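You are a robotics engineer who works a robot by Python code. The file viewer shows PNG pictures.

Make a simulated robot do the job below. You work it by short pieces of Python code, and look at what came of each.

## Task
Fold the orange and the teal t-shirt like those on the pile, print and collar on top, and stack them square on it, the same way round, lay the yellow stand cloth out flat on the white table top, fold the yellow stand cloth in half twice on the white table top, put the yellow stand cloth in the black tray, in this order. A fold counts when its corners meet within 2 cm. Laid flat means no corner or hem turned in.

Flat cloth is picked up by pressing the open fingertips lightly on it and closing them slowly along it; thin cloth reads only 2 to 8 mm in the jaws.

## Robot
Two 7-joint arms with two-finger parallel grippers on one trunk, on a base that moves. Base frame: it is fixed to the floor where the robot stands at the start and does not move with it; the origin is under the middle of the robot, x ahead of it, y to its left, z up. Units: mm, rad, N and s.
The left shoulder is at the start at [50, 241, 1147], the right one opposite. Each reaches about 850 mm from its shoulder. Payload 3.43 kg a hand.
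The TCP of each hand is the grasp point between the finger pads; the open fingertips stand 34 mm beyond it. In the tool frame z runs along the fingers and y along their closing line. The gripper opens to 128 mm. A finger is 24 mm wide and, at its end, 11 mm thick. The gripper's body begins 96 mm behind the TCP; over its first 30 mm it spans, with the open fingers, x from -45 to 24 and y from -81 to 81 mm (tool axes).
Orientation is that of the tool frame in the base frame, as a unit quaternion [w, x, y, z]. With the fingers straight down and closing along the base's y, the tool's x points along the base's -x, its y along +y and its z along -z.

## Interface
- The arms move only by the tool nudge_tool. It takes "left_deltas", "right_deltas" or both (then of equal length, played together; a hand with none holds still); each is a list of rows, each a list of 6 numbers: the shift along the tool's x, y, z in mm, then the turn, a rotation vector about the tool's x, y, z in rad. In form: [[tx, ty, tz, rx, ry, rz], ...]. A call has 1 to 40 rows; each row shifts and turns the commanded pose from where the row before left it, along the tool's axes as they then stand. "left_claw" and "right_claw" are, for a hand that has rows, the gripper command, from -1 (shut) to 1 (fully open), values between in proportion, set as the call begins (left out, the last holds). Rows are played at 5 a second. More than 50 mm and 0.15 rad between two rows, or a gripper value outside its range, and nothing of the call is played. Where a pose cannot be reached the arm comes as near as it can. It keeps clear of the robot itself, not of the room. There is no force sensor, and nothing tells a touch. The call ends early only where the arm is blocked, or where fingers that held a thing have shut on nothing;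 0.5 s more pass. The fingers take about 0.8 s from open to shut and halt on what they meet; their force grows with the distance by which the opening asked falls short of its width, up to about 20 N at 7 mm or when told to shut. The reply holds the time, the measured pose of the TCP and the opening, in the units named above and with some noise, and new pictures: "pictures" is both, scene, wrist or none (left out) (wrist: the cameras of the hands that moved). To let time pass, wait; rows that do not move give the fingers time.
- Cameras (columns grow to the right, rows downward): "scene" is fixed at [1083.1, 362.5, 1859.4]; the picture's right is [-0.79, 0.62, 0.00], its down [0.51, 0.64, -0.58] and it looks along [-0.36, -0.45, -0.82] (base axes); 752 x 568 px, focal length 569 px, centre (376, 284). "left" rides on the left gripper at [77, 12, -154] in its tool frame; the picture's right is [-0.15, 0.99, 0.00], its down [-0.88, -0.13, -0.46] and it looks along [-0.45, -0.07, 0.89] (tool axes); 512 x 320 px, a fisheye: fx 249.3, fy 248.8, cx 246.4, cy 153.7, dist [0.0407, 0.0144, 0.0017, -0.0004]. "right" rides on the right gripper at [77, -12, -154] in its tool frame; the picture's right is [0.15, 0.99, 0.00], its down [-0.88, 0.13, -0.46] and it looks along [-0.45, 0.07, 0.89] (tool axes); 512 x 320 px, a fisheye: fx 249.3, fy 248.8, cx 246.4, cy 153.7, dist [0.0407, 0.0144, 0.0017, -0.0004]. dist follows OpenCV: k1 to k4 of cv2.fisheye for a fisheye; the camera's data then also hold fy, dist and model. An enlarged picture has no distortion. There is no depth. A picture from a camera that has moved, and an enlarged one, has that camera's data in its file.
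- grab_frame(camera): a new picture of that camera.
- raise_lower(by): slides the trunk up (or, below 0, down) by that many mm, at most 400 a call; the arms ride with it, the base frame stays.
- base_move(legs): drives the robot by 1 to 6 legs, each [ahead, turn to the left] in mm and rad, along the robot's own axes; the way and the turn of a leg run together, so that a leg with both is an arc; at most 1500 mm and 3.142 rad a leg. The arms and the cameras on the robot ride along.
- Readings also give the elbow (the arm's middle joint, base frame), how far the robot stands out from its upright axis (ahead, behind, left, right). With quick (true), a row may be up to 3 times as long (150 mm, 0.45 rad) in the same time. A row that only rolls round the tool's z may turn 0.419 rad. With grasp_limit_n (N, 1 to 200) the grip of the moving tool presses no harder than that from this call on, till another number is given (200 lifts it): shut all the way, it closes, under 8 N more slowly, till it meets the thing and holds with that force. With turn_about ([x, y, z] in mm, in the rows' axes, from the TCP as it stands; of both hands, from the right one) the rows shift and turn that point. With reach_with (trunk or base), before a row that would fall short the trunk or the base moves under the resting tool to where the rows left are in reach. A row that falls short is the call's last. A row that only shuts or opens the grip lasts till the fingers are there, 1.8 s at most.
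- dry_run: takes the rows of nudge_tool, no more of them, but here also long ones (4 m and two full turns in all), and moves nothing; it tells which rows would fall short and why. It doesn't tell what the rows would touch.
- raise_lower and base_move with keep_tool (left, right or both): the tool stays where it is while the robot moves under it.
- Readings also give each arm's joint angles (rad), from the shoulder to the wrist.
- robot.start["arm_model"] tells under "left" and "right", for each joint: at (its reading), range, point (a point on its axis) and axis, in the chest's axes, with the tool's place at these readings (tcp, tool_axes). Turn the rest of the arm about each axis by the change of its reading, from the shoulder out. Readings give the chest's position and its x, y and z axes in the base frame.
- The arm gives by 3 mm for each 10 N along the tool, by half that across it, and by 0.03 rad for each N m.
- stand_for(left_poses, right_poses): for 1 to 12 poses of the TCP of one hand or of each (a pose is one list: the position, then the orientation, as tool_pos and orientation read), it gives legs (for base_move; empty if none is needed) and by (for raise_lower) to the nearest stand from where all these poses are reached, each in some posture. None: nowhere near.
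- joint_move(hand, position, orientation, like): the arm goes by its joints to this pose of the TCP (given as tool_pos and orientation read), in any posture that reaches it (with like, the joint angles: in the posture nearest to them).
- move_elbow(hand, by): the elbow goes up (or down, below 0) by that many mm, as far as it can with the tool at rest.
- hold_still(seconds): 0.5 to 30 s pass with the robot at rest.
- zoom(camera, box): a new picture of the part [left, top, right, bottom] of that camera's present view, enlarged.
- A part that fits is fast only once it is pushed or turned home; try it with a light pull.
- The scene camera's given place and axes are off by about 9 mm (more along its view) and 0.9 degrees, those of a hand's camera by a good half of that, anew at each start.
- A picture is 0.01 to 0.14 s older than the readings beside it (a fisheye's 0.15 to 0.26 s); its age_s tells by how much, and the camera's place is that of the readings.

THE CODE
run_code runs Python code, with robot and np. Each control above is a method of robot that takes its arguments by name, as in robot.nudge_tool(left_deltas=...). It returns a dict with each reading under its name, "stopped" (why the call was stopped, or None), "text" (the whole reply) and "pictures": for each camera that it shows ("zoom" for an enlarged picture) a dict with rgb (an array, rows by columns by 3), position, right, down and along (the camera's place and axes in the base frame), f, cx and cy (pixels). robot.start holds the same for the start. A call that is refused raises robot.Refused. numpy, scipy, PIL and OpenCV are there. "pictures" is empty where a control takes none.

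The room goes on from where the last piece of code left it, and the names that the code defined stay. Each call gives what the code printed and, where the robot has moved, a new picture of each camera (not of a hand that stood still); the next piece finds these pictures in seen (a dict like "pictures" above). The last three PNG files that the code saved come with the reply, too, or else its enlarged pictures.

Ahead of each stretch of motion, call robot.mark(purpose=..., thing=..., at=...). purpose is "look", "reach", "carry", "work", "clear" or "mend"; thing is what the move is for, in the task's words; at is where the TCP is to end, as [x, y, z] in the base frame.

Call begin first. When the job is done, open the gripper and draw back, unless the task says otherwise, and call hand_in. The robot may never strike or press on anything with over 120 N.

Request:
begin()

```text
The code runs in /workdir/runs/start0.
t: 0.0
left_tool_pos: [426.9, 108.8, 1118.7]
left_orientation: [0.001, 0.0, 1.0, 0.0]
left_opening: 127.8
left_joint angles: [2.194, 0.487, -1.731, 1.62, -1.019, 1.684, -2.021]
left_elbow: [282.0, 369.0, 1310.0]
right_tool_pos: [311.9, -203.5, 1147.2]
right_orientation: [0.001, 0.0, 1.0, 0.0]
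right_opening: 127.8
right_joint angles: [2.613, 0.85, -1.939, 2.037, -0.791, 1.693, -2.035]
right_elbow: [167.0, -462.0, 1332.0]
trunk travel left (down, up): [-319.0, 82.0]
robot x, y, heading: [0.4, -0.7, 0.003]
stands out: [470.0, 280.0, 430.0, 530.0]
chest position: [0.0, 0.0, 1147.4]
chest axes: [[1.0, 0.0, 0.0], [0.0, 1.0, 0.0], [0.0, 0.0, 1.0]]
at 0 s; pictures: scene, right, left
```

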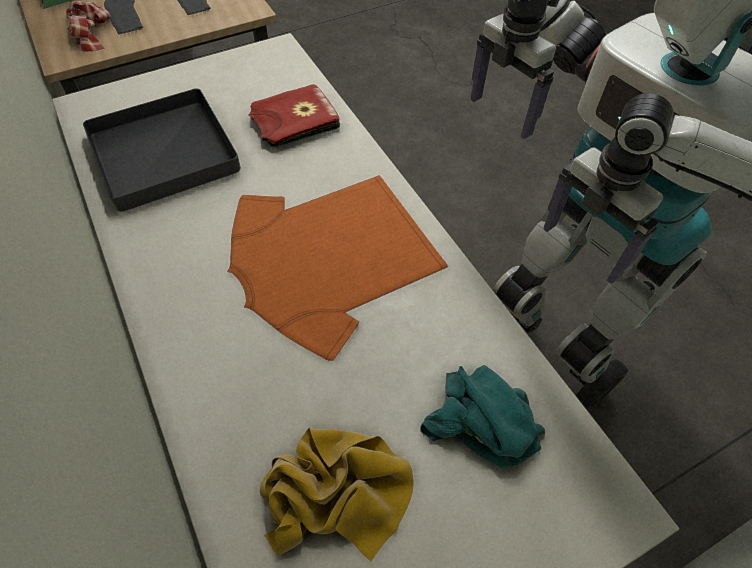

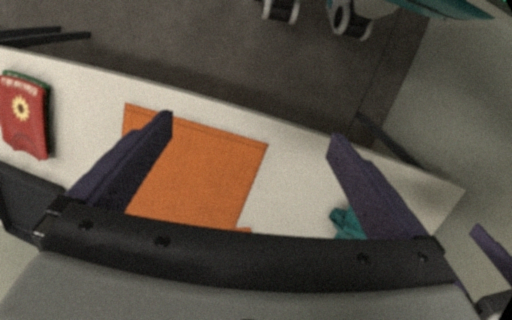

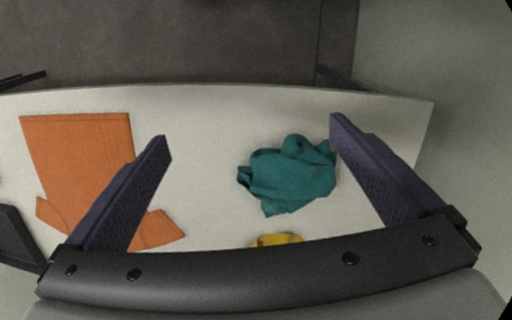

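```python
print(robot.start.keys())
print(robot.start['text'])
print(robot.start['arm_model'])
for k,v in robot.start['pictures'].items():
    print(k,{a:(b if a!='rgb' else b.shape) for a,b in v.items()})
z=robot.zoom(camera='scene',box=[230,60,360,170])
print(z['text']); print({a:(b if a!='rgb' else b.shape) for a,b in z['pictures']['zoom'].items()})
z=robot.zoom(camera='scene',box=[200,150,470,380])
z=robot.zoom(camera='scene',box=[400,340,570,490])
```

```text
dict_keys(['stopped', 'text', 't', 'left_tool_pos', 'left_orientation', 'left_opening', 'left_joint angles', 'left_elbow', 'right_tool_pos', 'right_orientation', 'right_opening', 'right_joint angles', 'right_elbow', 'trunk travel left (down, up)', 'robot x, y, heading', 'stands out', 'chest position', 'chest axes', 'pictures', 'arm_model'])
t: 0.0
left_tool_pos: [426.9, 108.8, 1118.7]
left_orientation: [0.001, 0.0, 1.0, 0.0]
left_opening: 127.8
left_joint angles: [2.194, 0.487, -1.731, 1.62, -1.019, 1.684, -2.021]
left_elbow: [282.0, 369.0, 1310.0]
right_tool_pos: [311.9, -203.5, 1147.2]
right_orientation: [0.001, 0.0, 1.0, 0.0]
right_opening: 127.8
right_joint angles: [2.613, 0.85, -1.939, 2.037, -0.791, 1.693, -2.035]
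right_elbow: [167.0, -462.0, 1332.0]
trunk travel left (down, up): [-319.0, 82.0]
robot x, y, heading: [0.4, -0.7, 0.003]
stands out: [470.0, 280.0, 430.0, 530.0]
chest position: [0.0, 0.0, 1147.4]
chest axes: [[1.0, 0.0, 0.0], [0.0, 1.0, 0.0], [0.0, 0.0, 1.0]]
{'left': {'at': [2.19353, 0.48677, -1.73154, 1.61914, -1.01857, 1.68442, -2.02161], 'range': [[-1.15192, 2.96706], [-0.40143, 2.56563], [-2.56563, 2.56563], [0.03491, 2.51327], [-2.86234, 2.86234], [-2.00713, 2.00713], [-3.00197, 3.00197]], 'point': [[50.0, 176.7, 0.0], [50.0, 241.1, 0.0], [116.8, 284.6, 47.9], [281.9, 368.7, 162.6], [338.3, 291.4, 184.0], [426.6, 109.0, 207.3], [426.7, 108.9, 152.3]], 'axis': [[0.0, -1.0, 0.0], [-0.5832, 0.0, 0.8123], [-0.718, -0.4677, -0.5155], [0.5149, 0.1414, -0.8455], [-0.4331, 0.8941, -0.1142], [0.9, 0.436, 0.0006], [-0.0009, 0.0005, 1.0]], 'slides': [False, False, False, False, False, False, False], 'tcp': [426.9, 108.8, -28.7], 'tool_axes': [[-1.0, -0.0003, -0.0009], [-0.0003, 1.0, -0.0005], [0.0009, -0.0005, -1.0]]}, 'right': {'at': [2.61258, 0.8505, -1.93889, 2.0368, -0.79029, 1.69349, -2.0354], 'range': [[-1.15192, 2.96706], [-0.40143, 2.56563], [-2.56563, 2.56563], [0.03491, 2.51327], [-2.86234, 2.86234], [-2.00713, 2.00713], [-3.00197, 3.00197]], 'point': [[50.0, -176.8, 0.0], [50.0, -241.2, 0.0], [81.0, -311.0, 53.0], [166.5, -461.8, 185.0], [221.0, -384.5, 210.8], [311.6, -203.5, 235.8], [311.7, -203.5, 180.8]], 'axis': [[0.0, -1.0, 0.0], [0.8633, 0.0, -0.5047], [0.3329, -0.7516, 0.5694], [-0.669, 0.2373, 0.7044], [0.4441, 0.8875, 0.1227], [-0.8942, 0.4476, -0.0012], [0.0012, -0.0003, -1.0]], 'slides': [False, False, False, False, False, False, False], 'tcp': [311.9, -203.5, -0.2], 'tool_axes': [[-1.0, -0.0005, -0.0012], [-0.0005, 1.0, -0.0003], [0.0012, -0.0003, -1.0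]]}}
scene {'position': array([1083.1,  362.5, 1859.4]), 'right': array([-0.7854,  0.6189,  0.    ]), 'down': array([ 0.5063,  0.6425, -0.5753]), 'along': array([-0.3561, -0.4518, -0.818 ]), 'f': 568.9, 'cx': 376.0, 'cy': 284.0, 'age_s': 0.022, 'rgb': (568, 752, 3)}
right {'position': array([ 234.3, -214.7, 1301.3]), 'right': array([-1.465e-01,  9.893e-01, -7.000e-04]), 'down': array([0.88  , 0.1307, 0.4565]), 'along': array([ 0.4517,  0.0662, -0.8897]), 'f': 249.3, 'cx': 246.4, 'cy': 153.7, 'fy': 248.8, 'dist': array([ 0.0407,  0.0144,  0.0017, -0.0004]), 'model': 'fisheye', 'age_s': 0.21, 'rgb': (320, 512, 3)}
left {'position': array([ 349.7,  119.7, 1271.7]), 'right': array([ 1.465e-01,  9.892e-01, -9.000e-04]), 'down': array([ 0.8802, -0.1299,  0.4565]), 'along': array([ 0.4515, -0.0677, -0.8897]), 'f': 249.3, 'cx': 246.4, 'cy': 153.7, 'fy': 248.8, 'dist': array([ 0.0407,  0.0144,  0.0017, -0.0004]), 'model': 'fisheye', 'age_s': 0.226, 'rgb': (320, 512, 3)}
5.16 times; it has an f, cx and cy of its own
{'position': array([1083.1,  362.5, 1859.4]), 'right': array([-0.7854,  0.6189,  0.    ]), 'down': array([ 0.5063,  0.6425, -0.5753]), 'along': array([-0.3561, -0.4518, -0.818 ]), 'f': 2937.5, 'cx': 794.3, 'cy': 1156.7, 'age_s': 0.022, 'rgb': (568, 752, 3)}
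at 0 s; pictures: 002_zoom.png, 003_zoom.png, 004_zoom.png
```

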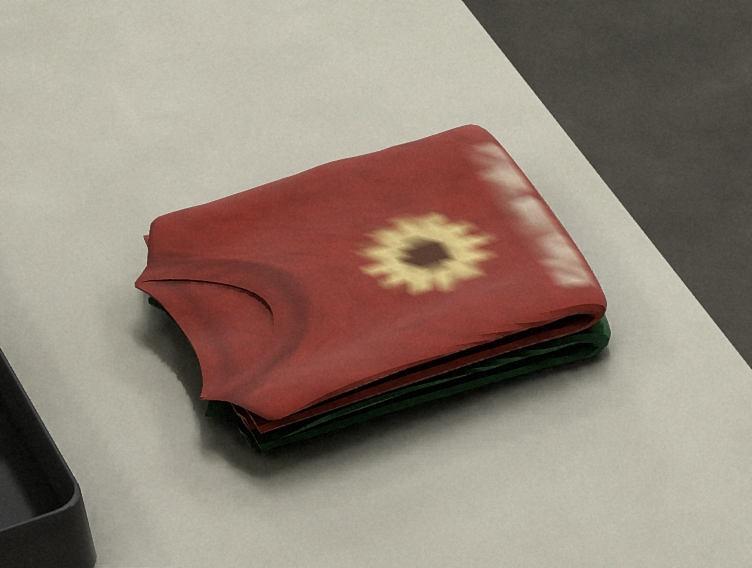

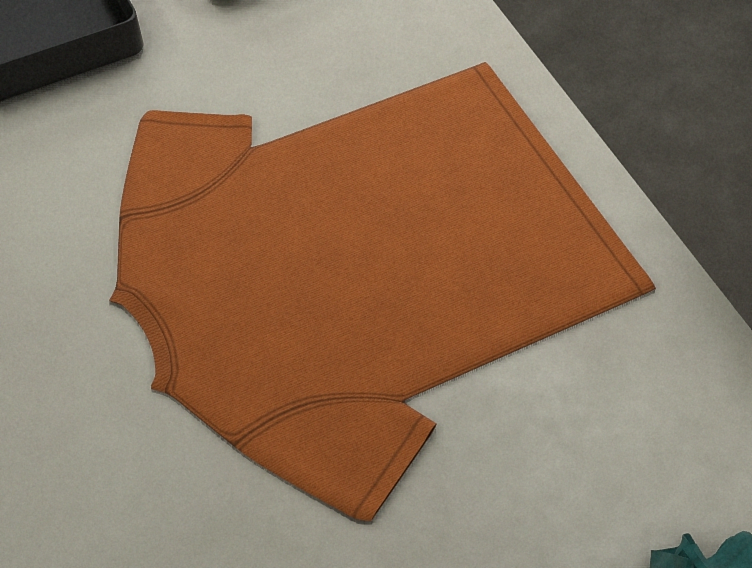

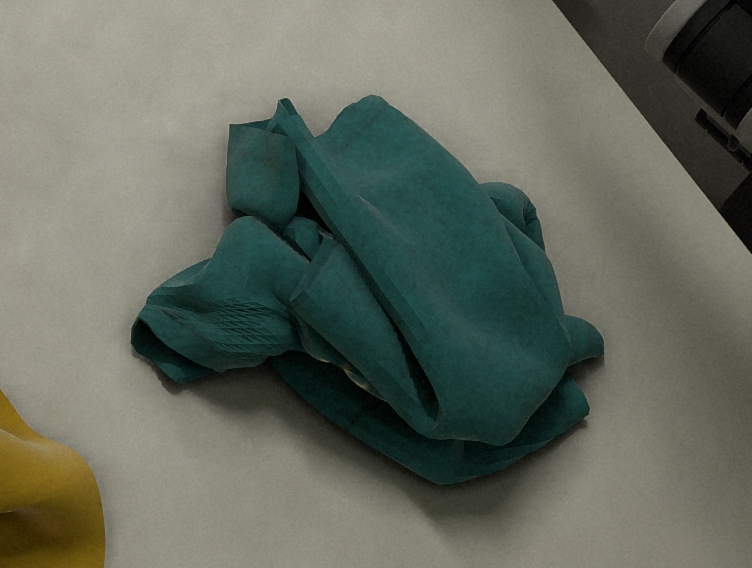

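```python
import cv2, numpy as np
from PIL import Image
from scipy.spatial.transform import Rotation as Rot
np.set_printoptions(precision=1,suppress=True,linewidth=160)
def ray(p,u,v):
    if p.get('model')=='fisheye':
        K=np.array([[p['f'],0,p['cx']],[0,p['fy'],p['cy']],[0,0,1.]])
        x,y=cv2.fisheye.undistortPoints(np.array([[[u,v]]],float),K,np.array(p['dist'],float))[0,0]
    else:
        x,y=(u-p['cx'])/p['f'],(v-p['cy'])/p['f']
    d=x*np.array(p['right'])+y*np.array(p['down'])+np.array(p['along'])
    return np.array(p['position'],float),d/np.linalg.norm(d)
def bp(p,u,v,z):
    o,d=ray(p,u,v); return o+d*(z-o[2])/d[2]
def proj(p,P):
    P=np.asarray(P,float); sh=P.shape[:-1]; Q=P.reshape(-1,3)-np.array(p['position'])
    x=Q@np.array(p['right']); y=Q@np.array(p['down']); z=Q@np.array(p['along'])
    if p.get('model')=='fisheye':
        r=np.hypot(x,y); th=np.arctan2(r,z); k=p['dist']
        td=th*(1+k[0]*th**2+k[1]*th**4+k[2]*th**6+k[3]*th**8)
        u=p['cx']+p['f']*td*x/np.maximum(r,1e-9); v=p['cy']+p['fy']*td*y/np.maximum(r,1e-9)
    else:
        u=p['cx']+p['f']*x/z; v=p['cy']+p['f']*y/z
    return np.stack([u,v],-1).reshape(sh+(2,))
def tri(obs):
    A=np.zeros((3,3));b=np.zeros(3);R=[]
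    for p,u,v in obs:
        o,d=ray(p,u,v);M=np.eye(3)-np.outer(d,d);A+=M;b+=M@o;R.append((o,M))
    X=np.linalg.solve(A,b);return X,[round(np.linalg.norm(M@(X-o)),1) for o,M in R]
S0=robot.start['pictures']
s,l,r=S0['scene'],S0['left'],S0['right']
for n,p in S0.items():
    Image.fromarray(p['rgb']).resize((p['rgb'].shape[1]*2,p['rgb'].shape[0]*2),Image.BICUBIC).save(f'{n}2.png')
print(tri([(s,380,176),(l,20,116),(r,125,102)]))
print(tri([(s,447,266),(l,129,113),(r,268,144)]))
print(tri([(s,678,528),(l,434,102),(r,465,190)]))
print(tri([(l,20,116),(r,125,102)]))
print(tri([(l,129,113),(r,268,144)]))
print(tri([(l,434,102),(r,465,190)]))
```

```text
(array([ 401. , -471.3,  803.3]), [np.float64(12.2), np.float64(4.4), np.float64(10.5)])
(array([ 458.9, -144.6,  807.3]), [np.float64(13.5), np.float64(3.3), np.float64(10.9)])
(array([519.3, 522.4, 803.9]), [np.float64(13.9), np.float64(1.6), np.float64(12.3)])
(array([ 395.6, -453.3,  815.9]), [np.float64(0.2), np.float64(0.2)])
(array([ 452.3, -136.5,  816.2]), [np.float64(1.7), np.float64(1.7)])
(array([507.9, 509.6, 821.9]), [np.float64(4.3), np.float64(4.3)])
at 0 s; pictures: scene2.png, right2.png, left2.png
```

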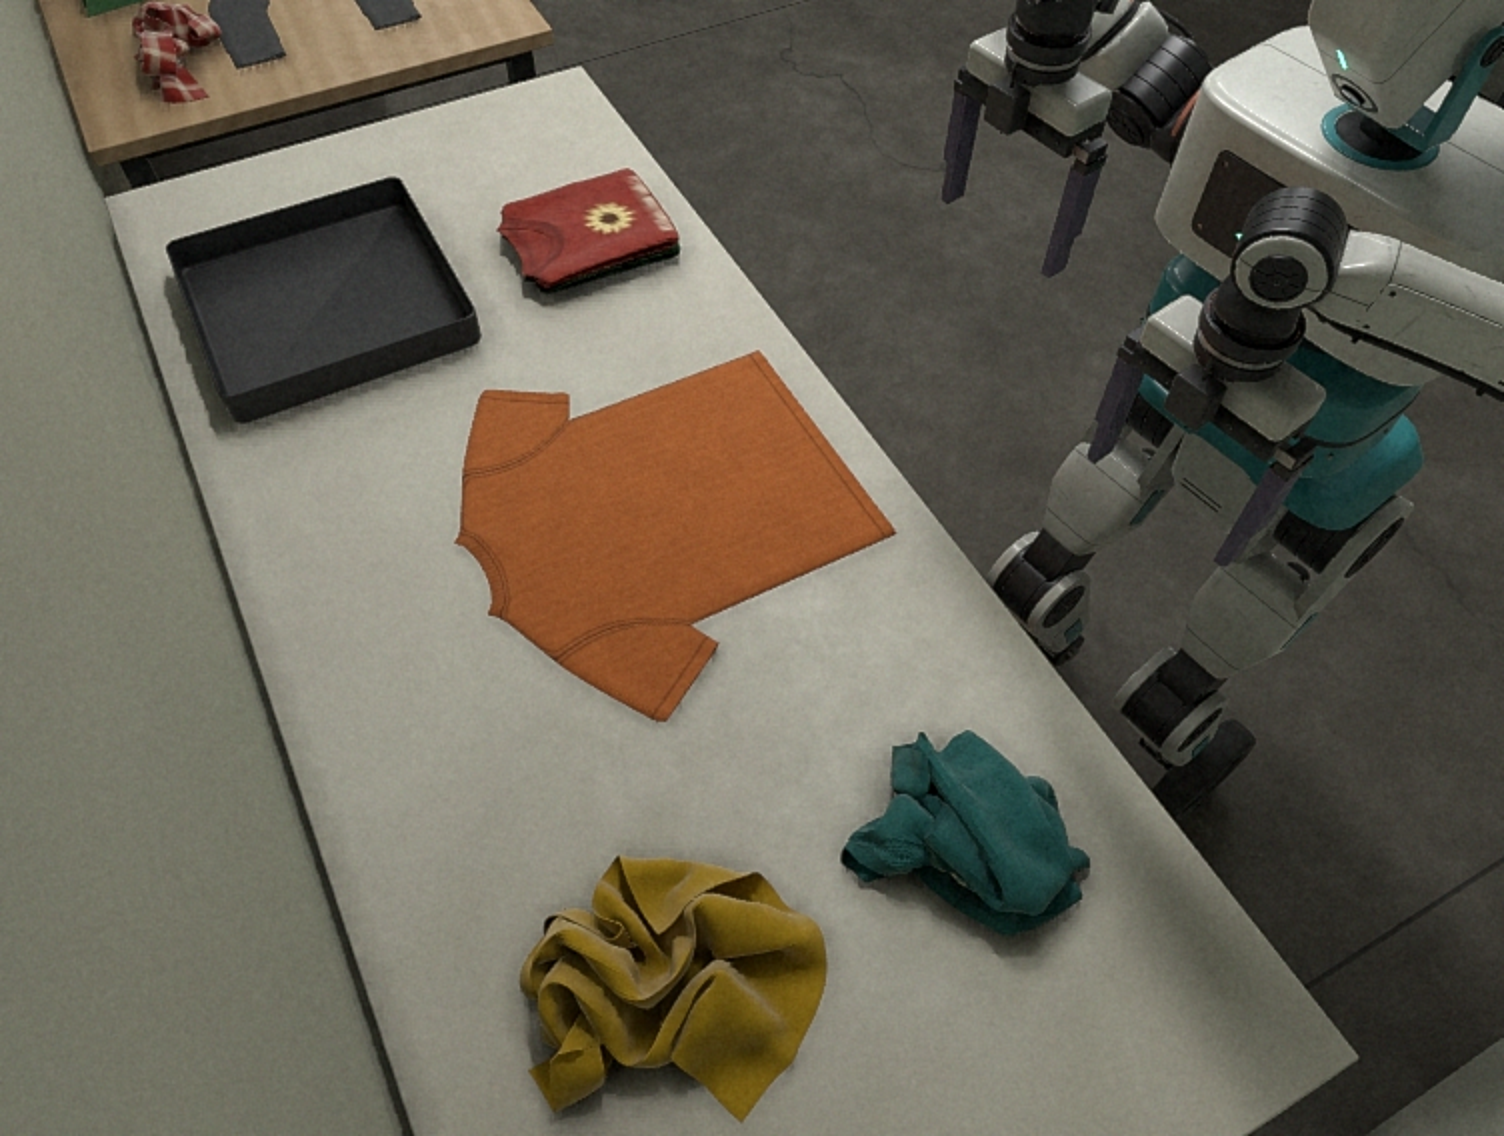

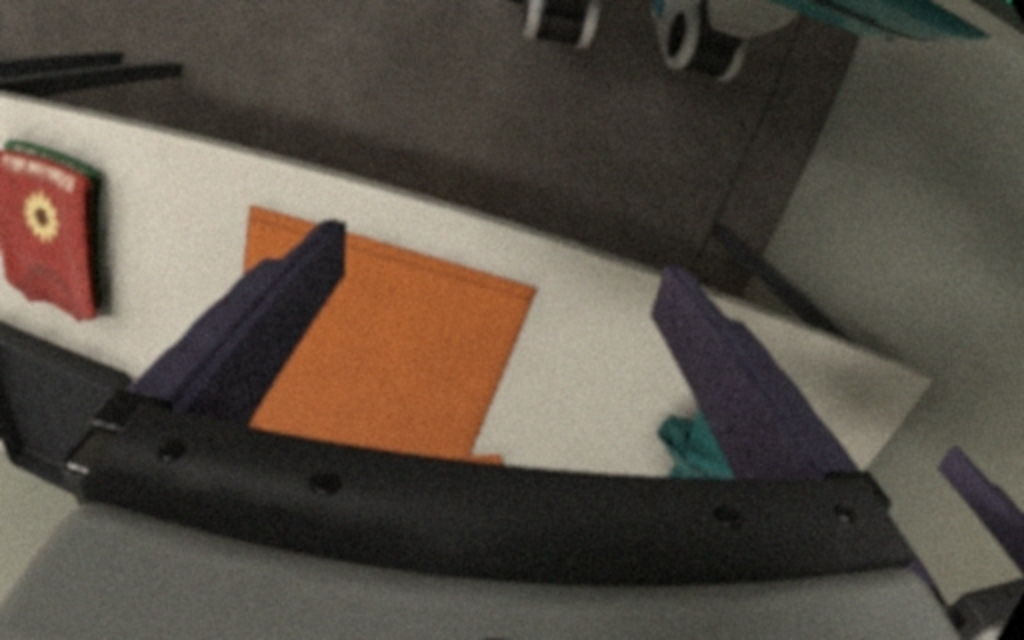

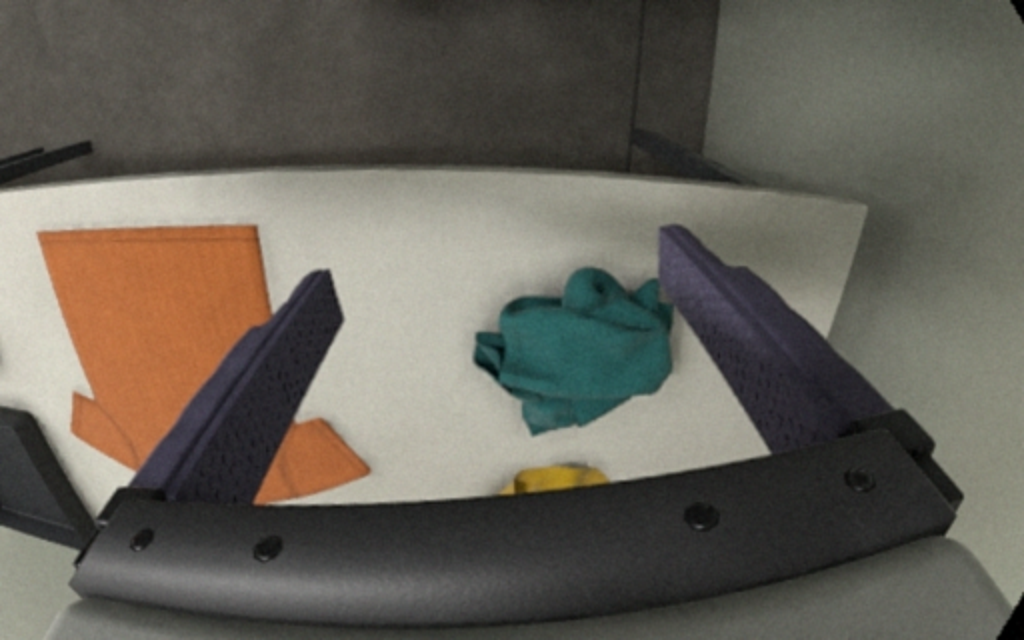

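```python
def zoom(cam,box):
    return robot.zoom(camera=cam,box=[int(round(b)) for b in box])['pictures']['zoom']
def save(img,name):
    Image.fromarray(img).save(name)
za=zoom('scene',[445,55,571,150])
zb=zoom('scene',[525,195,651,290])
def mark(p,pts,name,sc=1):
    im=cv2.resize(p['rgb'],None,fx=sc,fy=sc,interpolation=cv2.INTER_CUBIC).copy()
    for q in proj(p,pts): cv2.circle(im,(int(round((q[0]+.5)*sc-.5)),int(round((q[1]+.5)*sc-.5))),2,(0,255,0),-1)
    save(im,name)
def tips(c):
    return [[c[0]+dx,c[1]+s_*dy,c[2]-34] for s_ in(-1,1) for dx in(-12,12) for dy in(64,75)]
mark(za,tips(robot.start['right_tool_pos']),'a.png',2)
mark(zb,tips(robot.start['left_tool_pos']),'b.png',2)
mark(l,tips(robot.start['left_tool_pos']),'c.png',3)
```

```text
at 0 s; pictures: a.png, b.png, c.png
```

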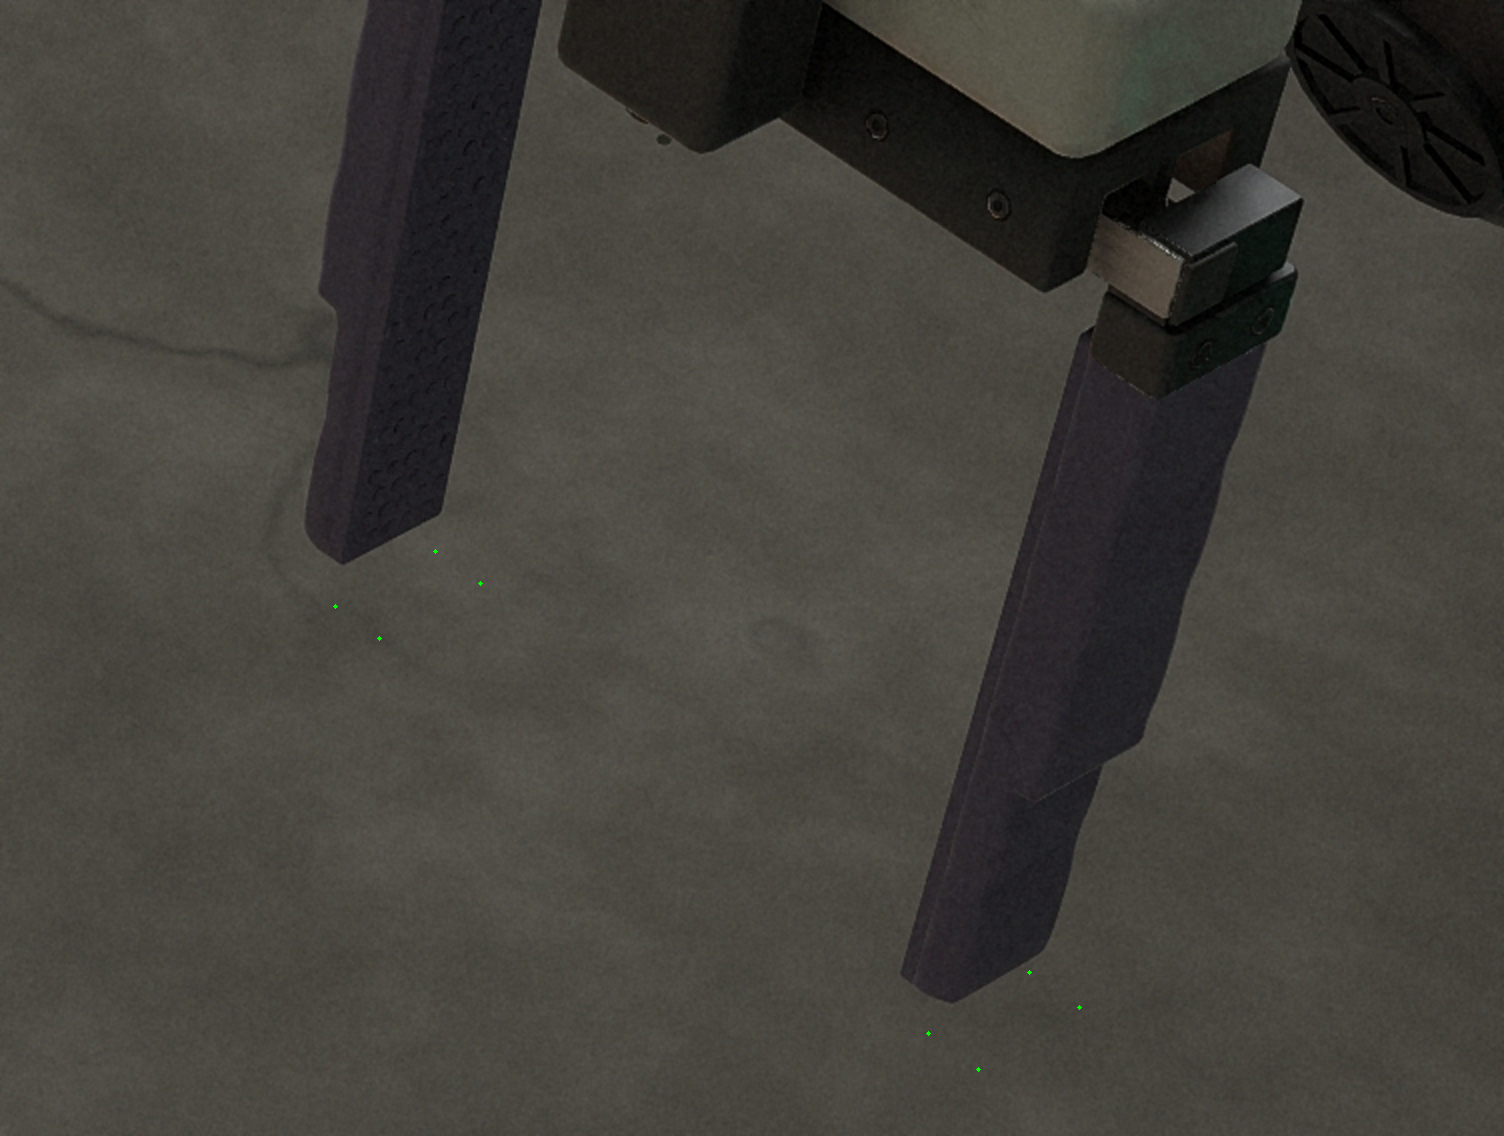

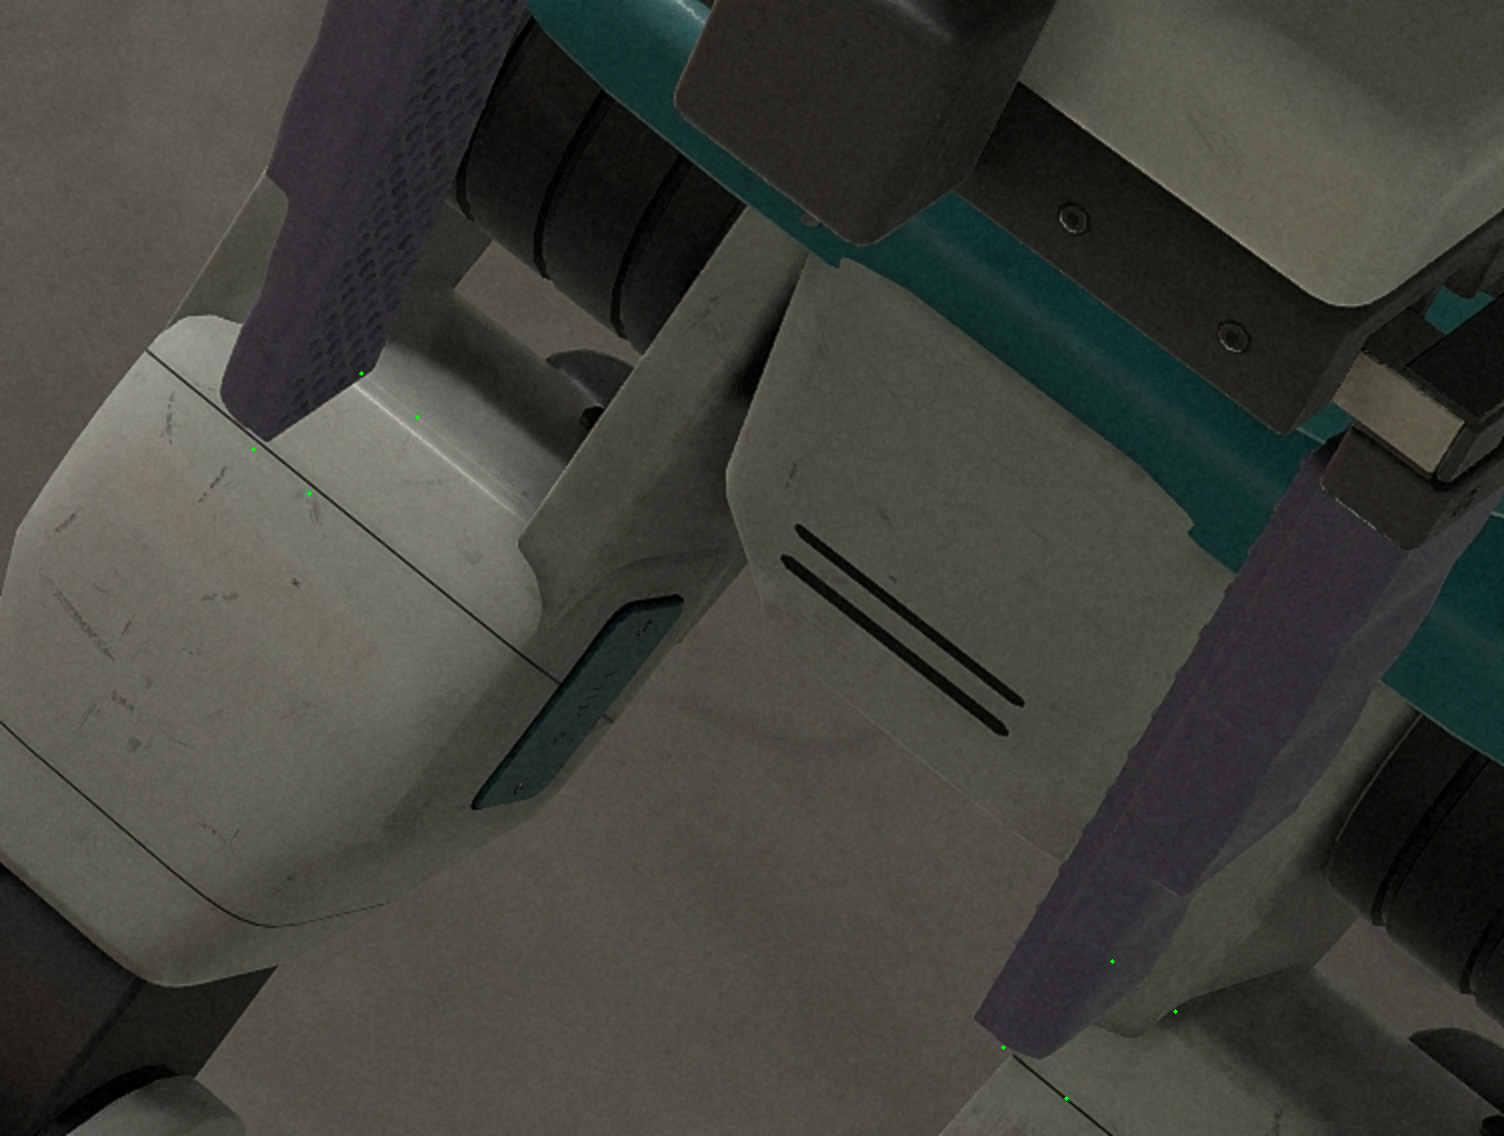

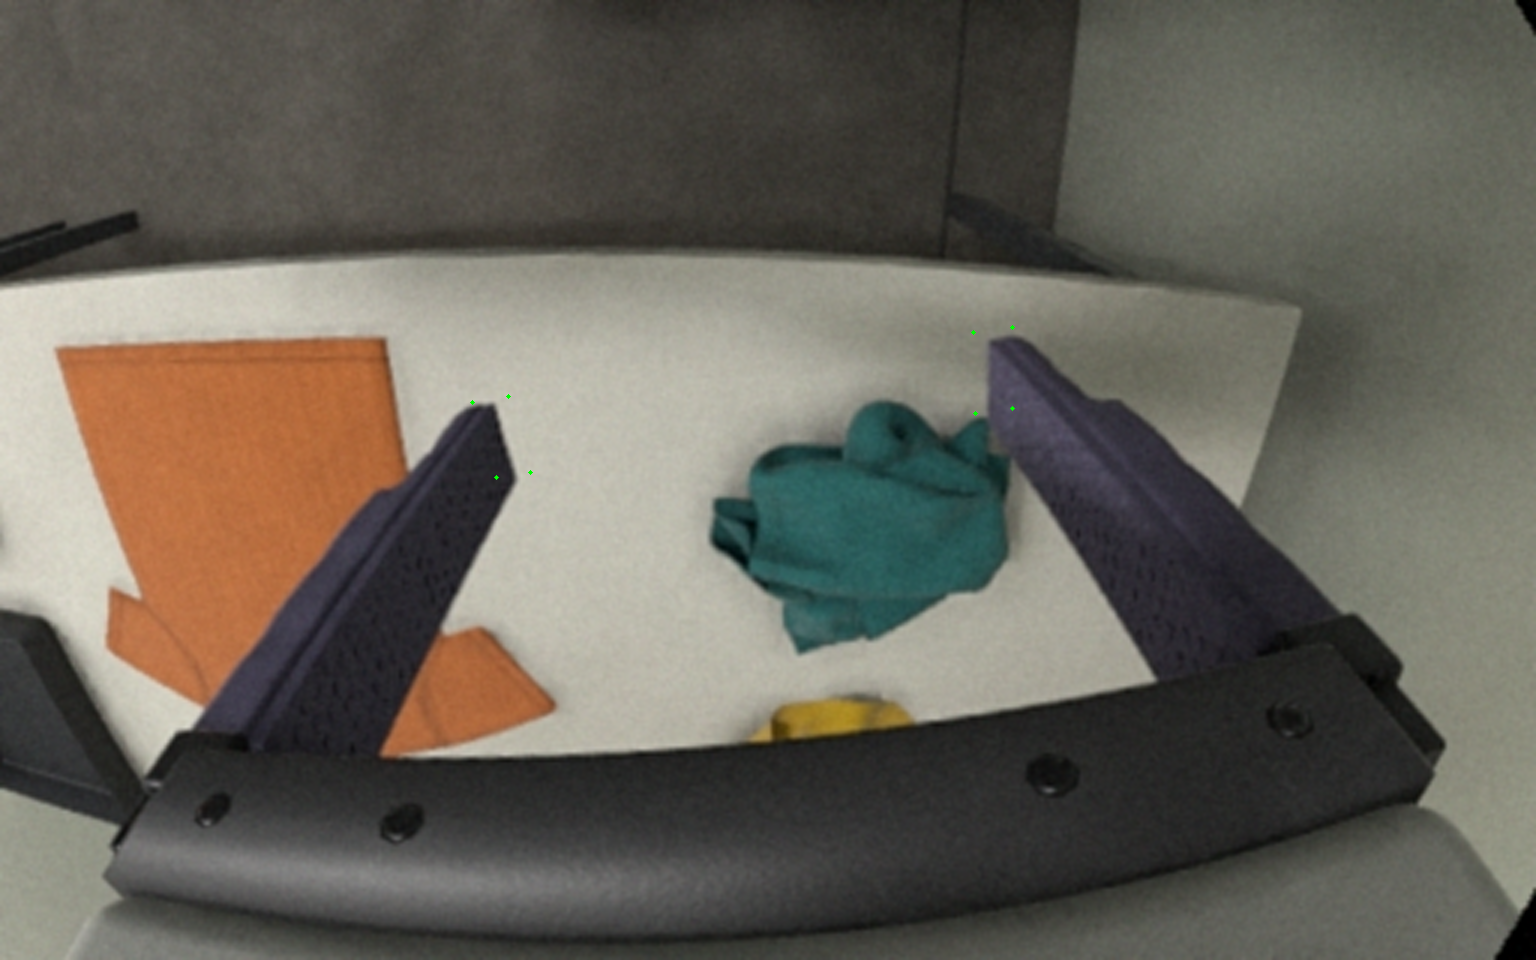

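```python
from scipy.optimize import least_squares
def q2R(q): return Rot.from_quat([q[1],q[2],q[3],q[0]]).as_matrix()
def R2q(R):
    q=Rot.from_matrix(R).as_quat(); return [float(q[3]),float(q[0]),float(q[1]),float(q[2])]
def corr(p,c,Rt=None):
    # c: 6-vector (mm, rad) in base axes (scene) or in tool axes (hand)
    t=np.array(c[:3]);w=np.array(c[3:])
    if Rt is not None: t=Rt@t;w=Rt@w
    M=Rot.from_rotvec(w).as_matrix(); q=dict(p)
    q['position']=np.array(p['position'])+t
    for k in('right','down','along'): q[k]=M@np.array(p[k])
    return q
def px(u,v,sc): return np.array([(u+.5)/sc-.5,(v+.5)/sc-.5])
st=robot.start
RL=q2R(st['left_orientation']);RR=q2R(st['right_orientation'])
PL=np.array(st['left_tool_pos']);PR=np.array(st['right_tool_pos'])
feat={ # name: (dz above the table or None, obs)
 'hemR':(4,[('s',s,None,px(758,351,2)),('l',l,RL,px(56,348,3)),('r',r,RR,px(251,205,2))]),
 'hemL':(4,[('s',s,None,px(896,533,2)),('l',l,RL,px(385,338,3)),('r',r,RR,px(537,287,2))]),
 'slLo':(4,[('s',s,None,px(664,722,2)),('l',l,RL,px(556,708,3))]),
 'slLi':(4,[('s',s,None,px(718,644,2)),('l',l,RL,px(483,627,3)),('r',r,RR,px(501,456,2))]),
 'slRi':(4,[('s',s,None,px(569,394,2)),('l',l,RL,px(110,588,3))]),
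 'slRo':(4,[('s',s,None,px(482,391,2)),('l',l,RL,px(107,647,3))]),
 'tNL':(0,[('s',s,None,px(1358,1057,2)),('l',l,RL,px(1301,309,3)),('r',r,RR,px(931,380,2))]),
 'sun':(None,[('s',s,None,px(609,218,2)),('r',r,RR,px(42,217,2))]),
}
# fingertip inner corners: (camkey,pic,Rt,toolpos,toolR,(sx,sy),pixel,sigma)
ftips=[('s',za,None,PR,RR,(-1,-1),px(343,563,2),2),('s',za,None,PR,RR,(1,-1),px(440,514,2),2),('s',za,None,PR,RR,(-1,1),px(902,974,2),2),
 ('s',zb,None,PL,RL,(-1,-1),px(267,440,2),2),('s',zb,None,PL,RL,(1,-1),px(375,368,2),2),('s',zb,None,PL,RL,(-1,1),px(975,1018,2),2),
 ('l',l,RL,PL,RL,(1,-1),px(492,405,3),1),('l',l,RL,PL,RL,(-1,-1),px(515,480,3),1),('l',l,RL,PL,RL,(1,1),px(990,343,3),1),('l',l,RL,PL,RL,(-1,1),px(990,428,3),1),
 ('r',r,RR,PR,RR,(1,-1),px(345,223,2),1),('r',r,RR,PR,RR,(-1,-1),px(345,272,2),1),('r',r,RR,PR,RR,(1,1),px(664,270,2),1),('r',r,RR,PR,RR,(-1,1),px(653,315,2),1)]
def calib():
    names=list(feat)
    def unpack(x): return {'s':x[0:6],'l':x[6:12],'r':x[12:18]},x[18],x[19],x[20],x[21:].reshape(-1,3)
    def res(x):
        C,zt,hy,tz,X=unpack(x);o=[]
        o+=list(C['s'][:3]/7)+list(C['s'][3:]/.011)
        for k in'lr':o+=list(C[k][:3]/4)+list(C[k][3:]/.007)
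        o+=[(hy-64)/2,(tz-34)/1.5]
        for n,P in zip(names,X):
            dz,obs=feat[n]
            if dz is not None:o.append((P[2]-zt-dz)/(1.5 if dz else .3))
            for k,p,Rt,uv in obs:o+=list((proj(corr(p,C[k],Rt),P)-uv)/(0.6*max(1,p['f']/1000)))
        for k,p,Rt,Pt,Rr,(sx,sy),uv,sg in ftips:
            o+=list((proj(corr(p,C[k],Rt),Pt+Rr@np.array([12*sx,hy*sy,tz]))-uv)/sg)
        c=corr(s,C['s']);a=bp(c,*px(1358,1057,2),zt);b=bp(c,*px(584,67,2),zt);d=bp(c,*px(105,197,2),zt);e=bp(c,*px(411,1134,2),zt)
        u=(a-b)/np.linalg.norm(a-b);o.append(u@(d-b)/3);o.append(np.cross(u,e-d)[2]/3)
        return np.array(o)
    x0=np.r_[np.zeros(18),810,64,34,np.concatenate([tri([(p,*uv) for k,p,Rt,uv in feat[n][1]])[0] for n in names])]
    so=least_squares(res,x0,x_scale='jac');C,zt,hy,tz,X=unpack(so.x)
    cov=np.linalg.inv(so.jac.T@so.jac)
    print('cost',so.cost,'zt',zt,'+-',cov[18,18]**.5,'hy',hy,'tz',tz)
    for k in C:print(k,C[k][:3],np.degrees(C[k][3:]))
    for n,P in zip(names,X):print(n,P)
    print(so.fun)
    return C,zt
CAL,ZT=calib()
sc_=corr(s,CAL['s'])
for uv in[(1358,1057),(584,67),(105,197),(411,1134)]:print(bp(sc_,*px(*uv,2),ZT))
```

```text
cost 24.76636950053052 zt 797.8779875862936 +- 2.2559820059432836 hy 65.33326102719101 tz 32.07334246775371
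s [ -0.1  -3.7 -16.1] [0.7 0.7 0.1]
l [-0.5 -0.6  7.3] [ 0.1 -0.1 -0.5]
r [-1.5 -1.8  1.2] [0.7 0.  0.4]
hemR [ 401.  -469.9  801.7]
hemL [ 456.9 -143.6  801.6]
slLo [ 807.9 -109.6  801.8]
slLi [ 709.4 -147.3  803.2]
slRi [ 637.7 -552.1  803. ]
slRo [ 718.4 -623.9  801. ]
tNL [517.6 521.9 797.8]
sun [ 427.2 -769.   835.3]
[-0.  -0.5 -2.3  1.1  1.1  0.2 -0.1 -0.1  1.8  0.1 -0.2 -1.4 -0.4 -0.5  0.3  1.8  0.   1.1  0.7 -1.3 -0.1  0.2  0.1 -0.2  0.3  0.  -0.1 -0.2  0.2  0.1 -0.2
 -0.4 -0.1  0.5 -0.  -0.2 -0.4  0.6 -0.2  0.9  0.4  1.1 -0.4  0.3 -0.8 -0.8  0.7 -0.6  0.2  0.3 -1.  -0.6  0.4 -0.5  0.2  0.9 -0.1  0.3 -0.4 -0.   0.5  0.2
  0.3  0.1  0.2 -0.2  0.  -0.4  0.3  0.7 -0.7  0.3  0.8 -0.7  0.1 -0.2 -0.7 -0.   0.1  0.3  0.   0.4  1.1 -0.4 -0.6 -0.4 -0.8  0.7 -0.8  0.1  2.1  0.9 -2.1
 -1.3  0.8 -0.5 -0.7]
[518.2 521.9 797.9]
[  222.1 -1151.2   797.9]
[  952.6 -1281.8   797.9]
[1194.3   71.6  797.9]
at 0 s; pictures: none, as the robot has not moved
```

```python
ANG=-np.arctan2(518.2-222.1,521.9+1151.2)
RT=Rot.from_rotvec([0,0,ANG]).as_matrix()   # table axes in base
def T2B(P): return np.asarray(P,float)@RT.T
def B2T(P): return np.asarray(P,float)@RT
def cs(p): return corr(p,CAL['s'])
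def szoom(box): return cs(zoom('scene',box))
def ortho_from(p,ur,vr,z,res):
    us=np.arange(ur[1],ur[0],-res);vs=np.arange(vr[1],vr[0],-res)
    V,U=np.meshgrid(vs,us);P=T2B(np.stack([U,V,np.full_like(U,z)],-1))
    m=proj(p,P).astype(np.float32)
    im=cv2.remap(p['rgb'],m[...,0],m[...,1],cv2.INTER_CUBIC)
    h,w=p['rgb'].shape[:2]
    ok=(m[...,0]>1)&(m[...,0]<w-2)&(m[...,1]>1)&(m[...,1]<h-2)
    return im,ok
def grid(im,ur,vr,res,step=50,gain=1.0):
    im=np.clip(im.astype(float)*gain,0,255).astype(np.uint8).copy();ov=im.copy()
    for u in range(int(np.ceil(ur[0]/step)*step),int(ur[1]),step):
        y=int(round((ur[1]-u)/res));cv2.line(ov,(0,y),(im.shape[1],y),(0,0,255),1);cv2.putText(im,str(u),(2,y-2),0,.45,(0,0,255),1);cv2.putText(ov,str(u),(2,y-2),0,.45,(0,0,255),1)
    for v in range(int(np.ceil(vr[0]/step)*step),int(vr[1]),step):
        x=int(round((vr[1]-v)/res));cv2.line(ov,(x,0),(x,im.shape[0]),(0,0,255),1);cv2.putText(im,str(v),(x+2,12),0,.45,(0,0,255),1);cv2.putText(ov,str(v),(x+2,12),0,.45,(0,0,255),1)
    return cv2.addWeighted(im,.75,ov,.25,0)
def top(ur,vr,z=None,res=0.6,name='top.png',n=2,gain=1.3,step=50):
    z=ZT+4 if z is None else z
    out=None
    ue=np.linspace(ur[0],ur[1],n+1);ve=np.linspace(vr[0],vr[1],n+1)
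    for i in range(n):
        for j in range(n):
            c=proj(sc_,T2B([[a,b,z] for a in ue[i:i+2] for b in ve[j:j+2]]))
            lo=np.maximum(c.min(0)-3,0);hi=np.minimum(c.max(0)+3,[752,568])
            if (hi-lo).min()<10: continue
            im,ok=ortho_from(szoom([lo[0],lo[1],hi[0],hi[1]]),ur,vr,z,res)
            if out is None: out=np.zeros_like(im)
            out[ok]=im[ok]
    save(grid(out,ur,vr,res,step,gain),name);return out
im,ok=ortho_from(sc_,(380,1200),(-1120,640),ZT,1.2);save(grid(im,(380,1200),(-1120,640),1.2,100,1.2),'a.png')
top((420,980),(-560,100),name='b.png');
top((420,760),(-860,-520),z=835,res=.35,name='c.png',n=1);
```

```text
at 0 s; pictures: a.png, b.png, c.png
```

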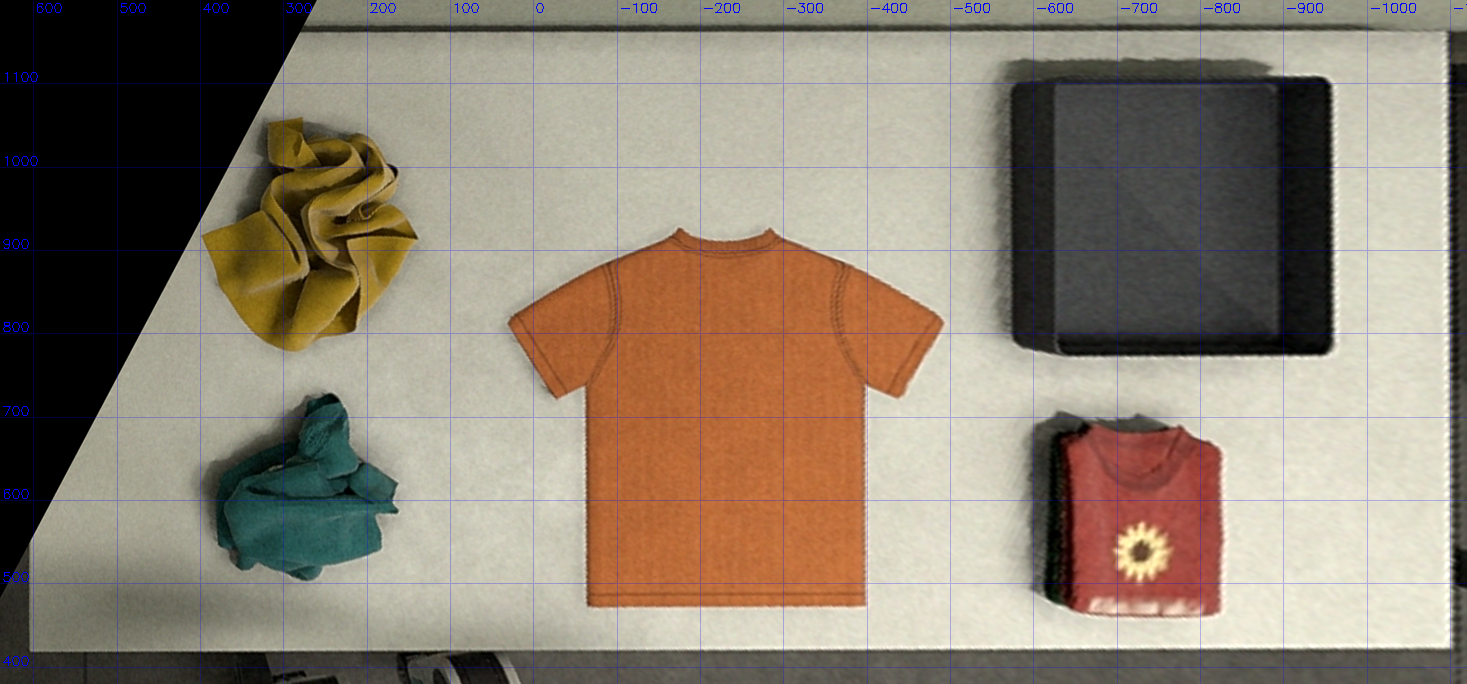

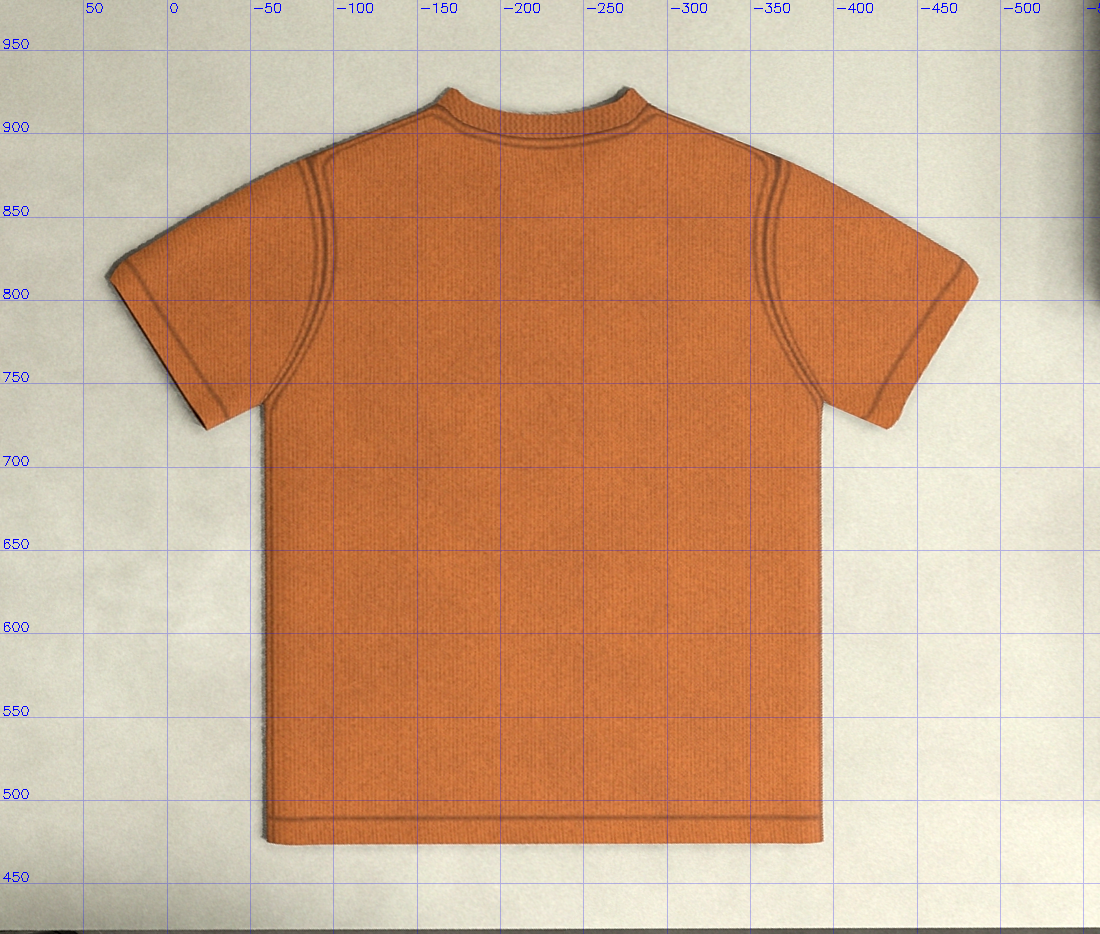

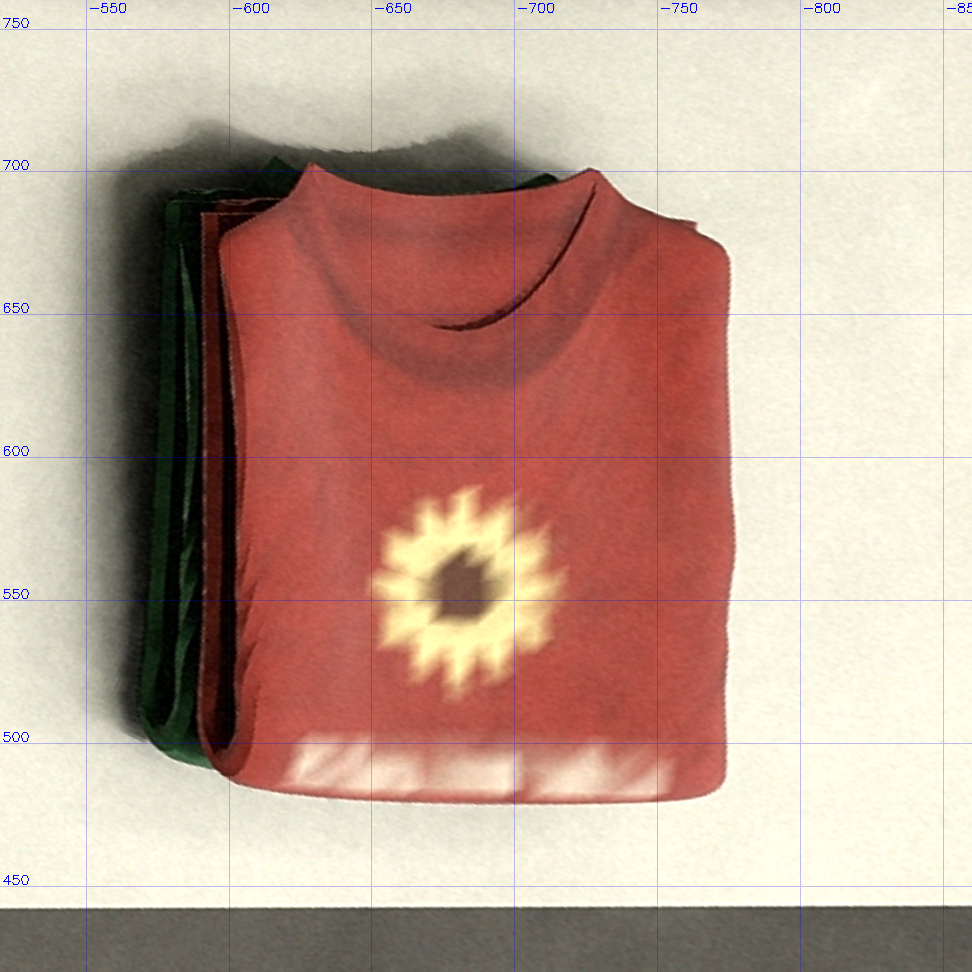

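```python
zr=szoom([480,150,752,420]); save(np.clip(zr['rgb']*1.8,0,255).astype(np.uint8),'a.png')
zh=zoom('right',[230,0,430,80]); save(np.clip(zh['rgb']*1.8,0,255).astype(np.uint8),'b.png')
print({a:(b if a!='rgb' else b.shape) for a,b in zh.items()})
zy=szoom([240,410,430,568]); save(np.clip(zy['rgb']*1.5,0,255).astype(np.uint8),'c.png')
```

```text
{'position': array([ 234.3, -214.7, 1301.3]), 'right': array([-0.1,  1. , -0. ]), 'down': array([0.9, 0.1, 0.5]), 'along': array([ 0.5,  0.1, -0.9]), 'f': 474.7, 'cx': 34.9, 'cy': 528.0, 'age_s': 0.21, 'rgb': (512, 512, 3)}
at 0 s; pictures: a.png, b.png, c.png
```

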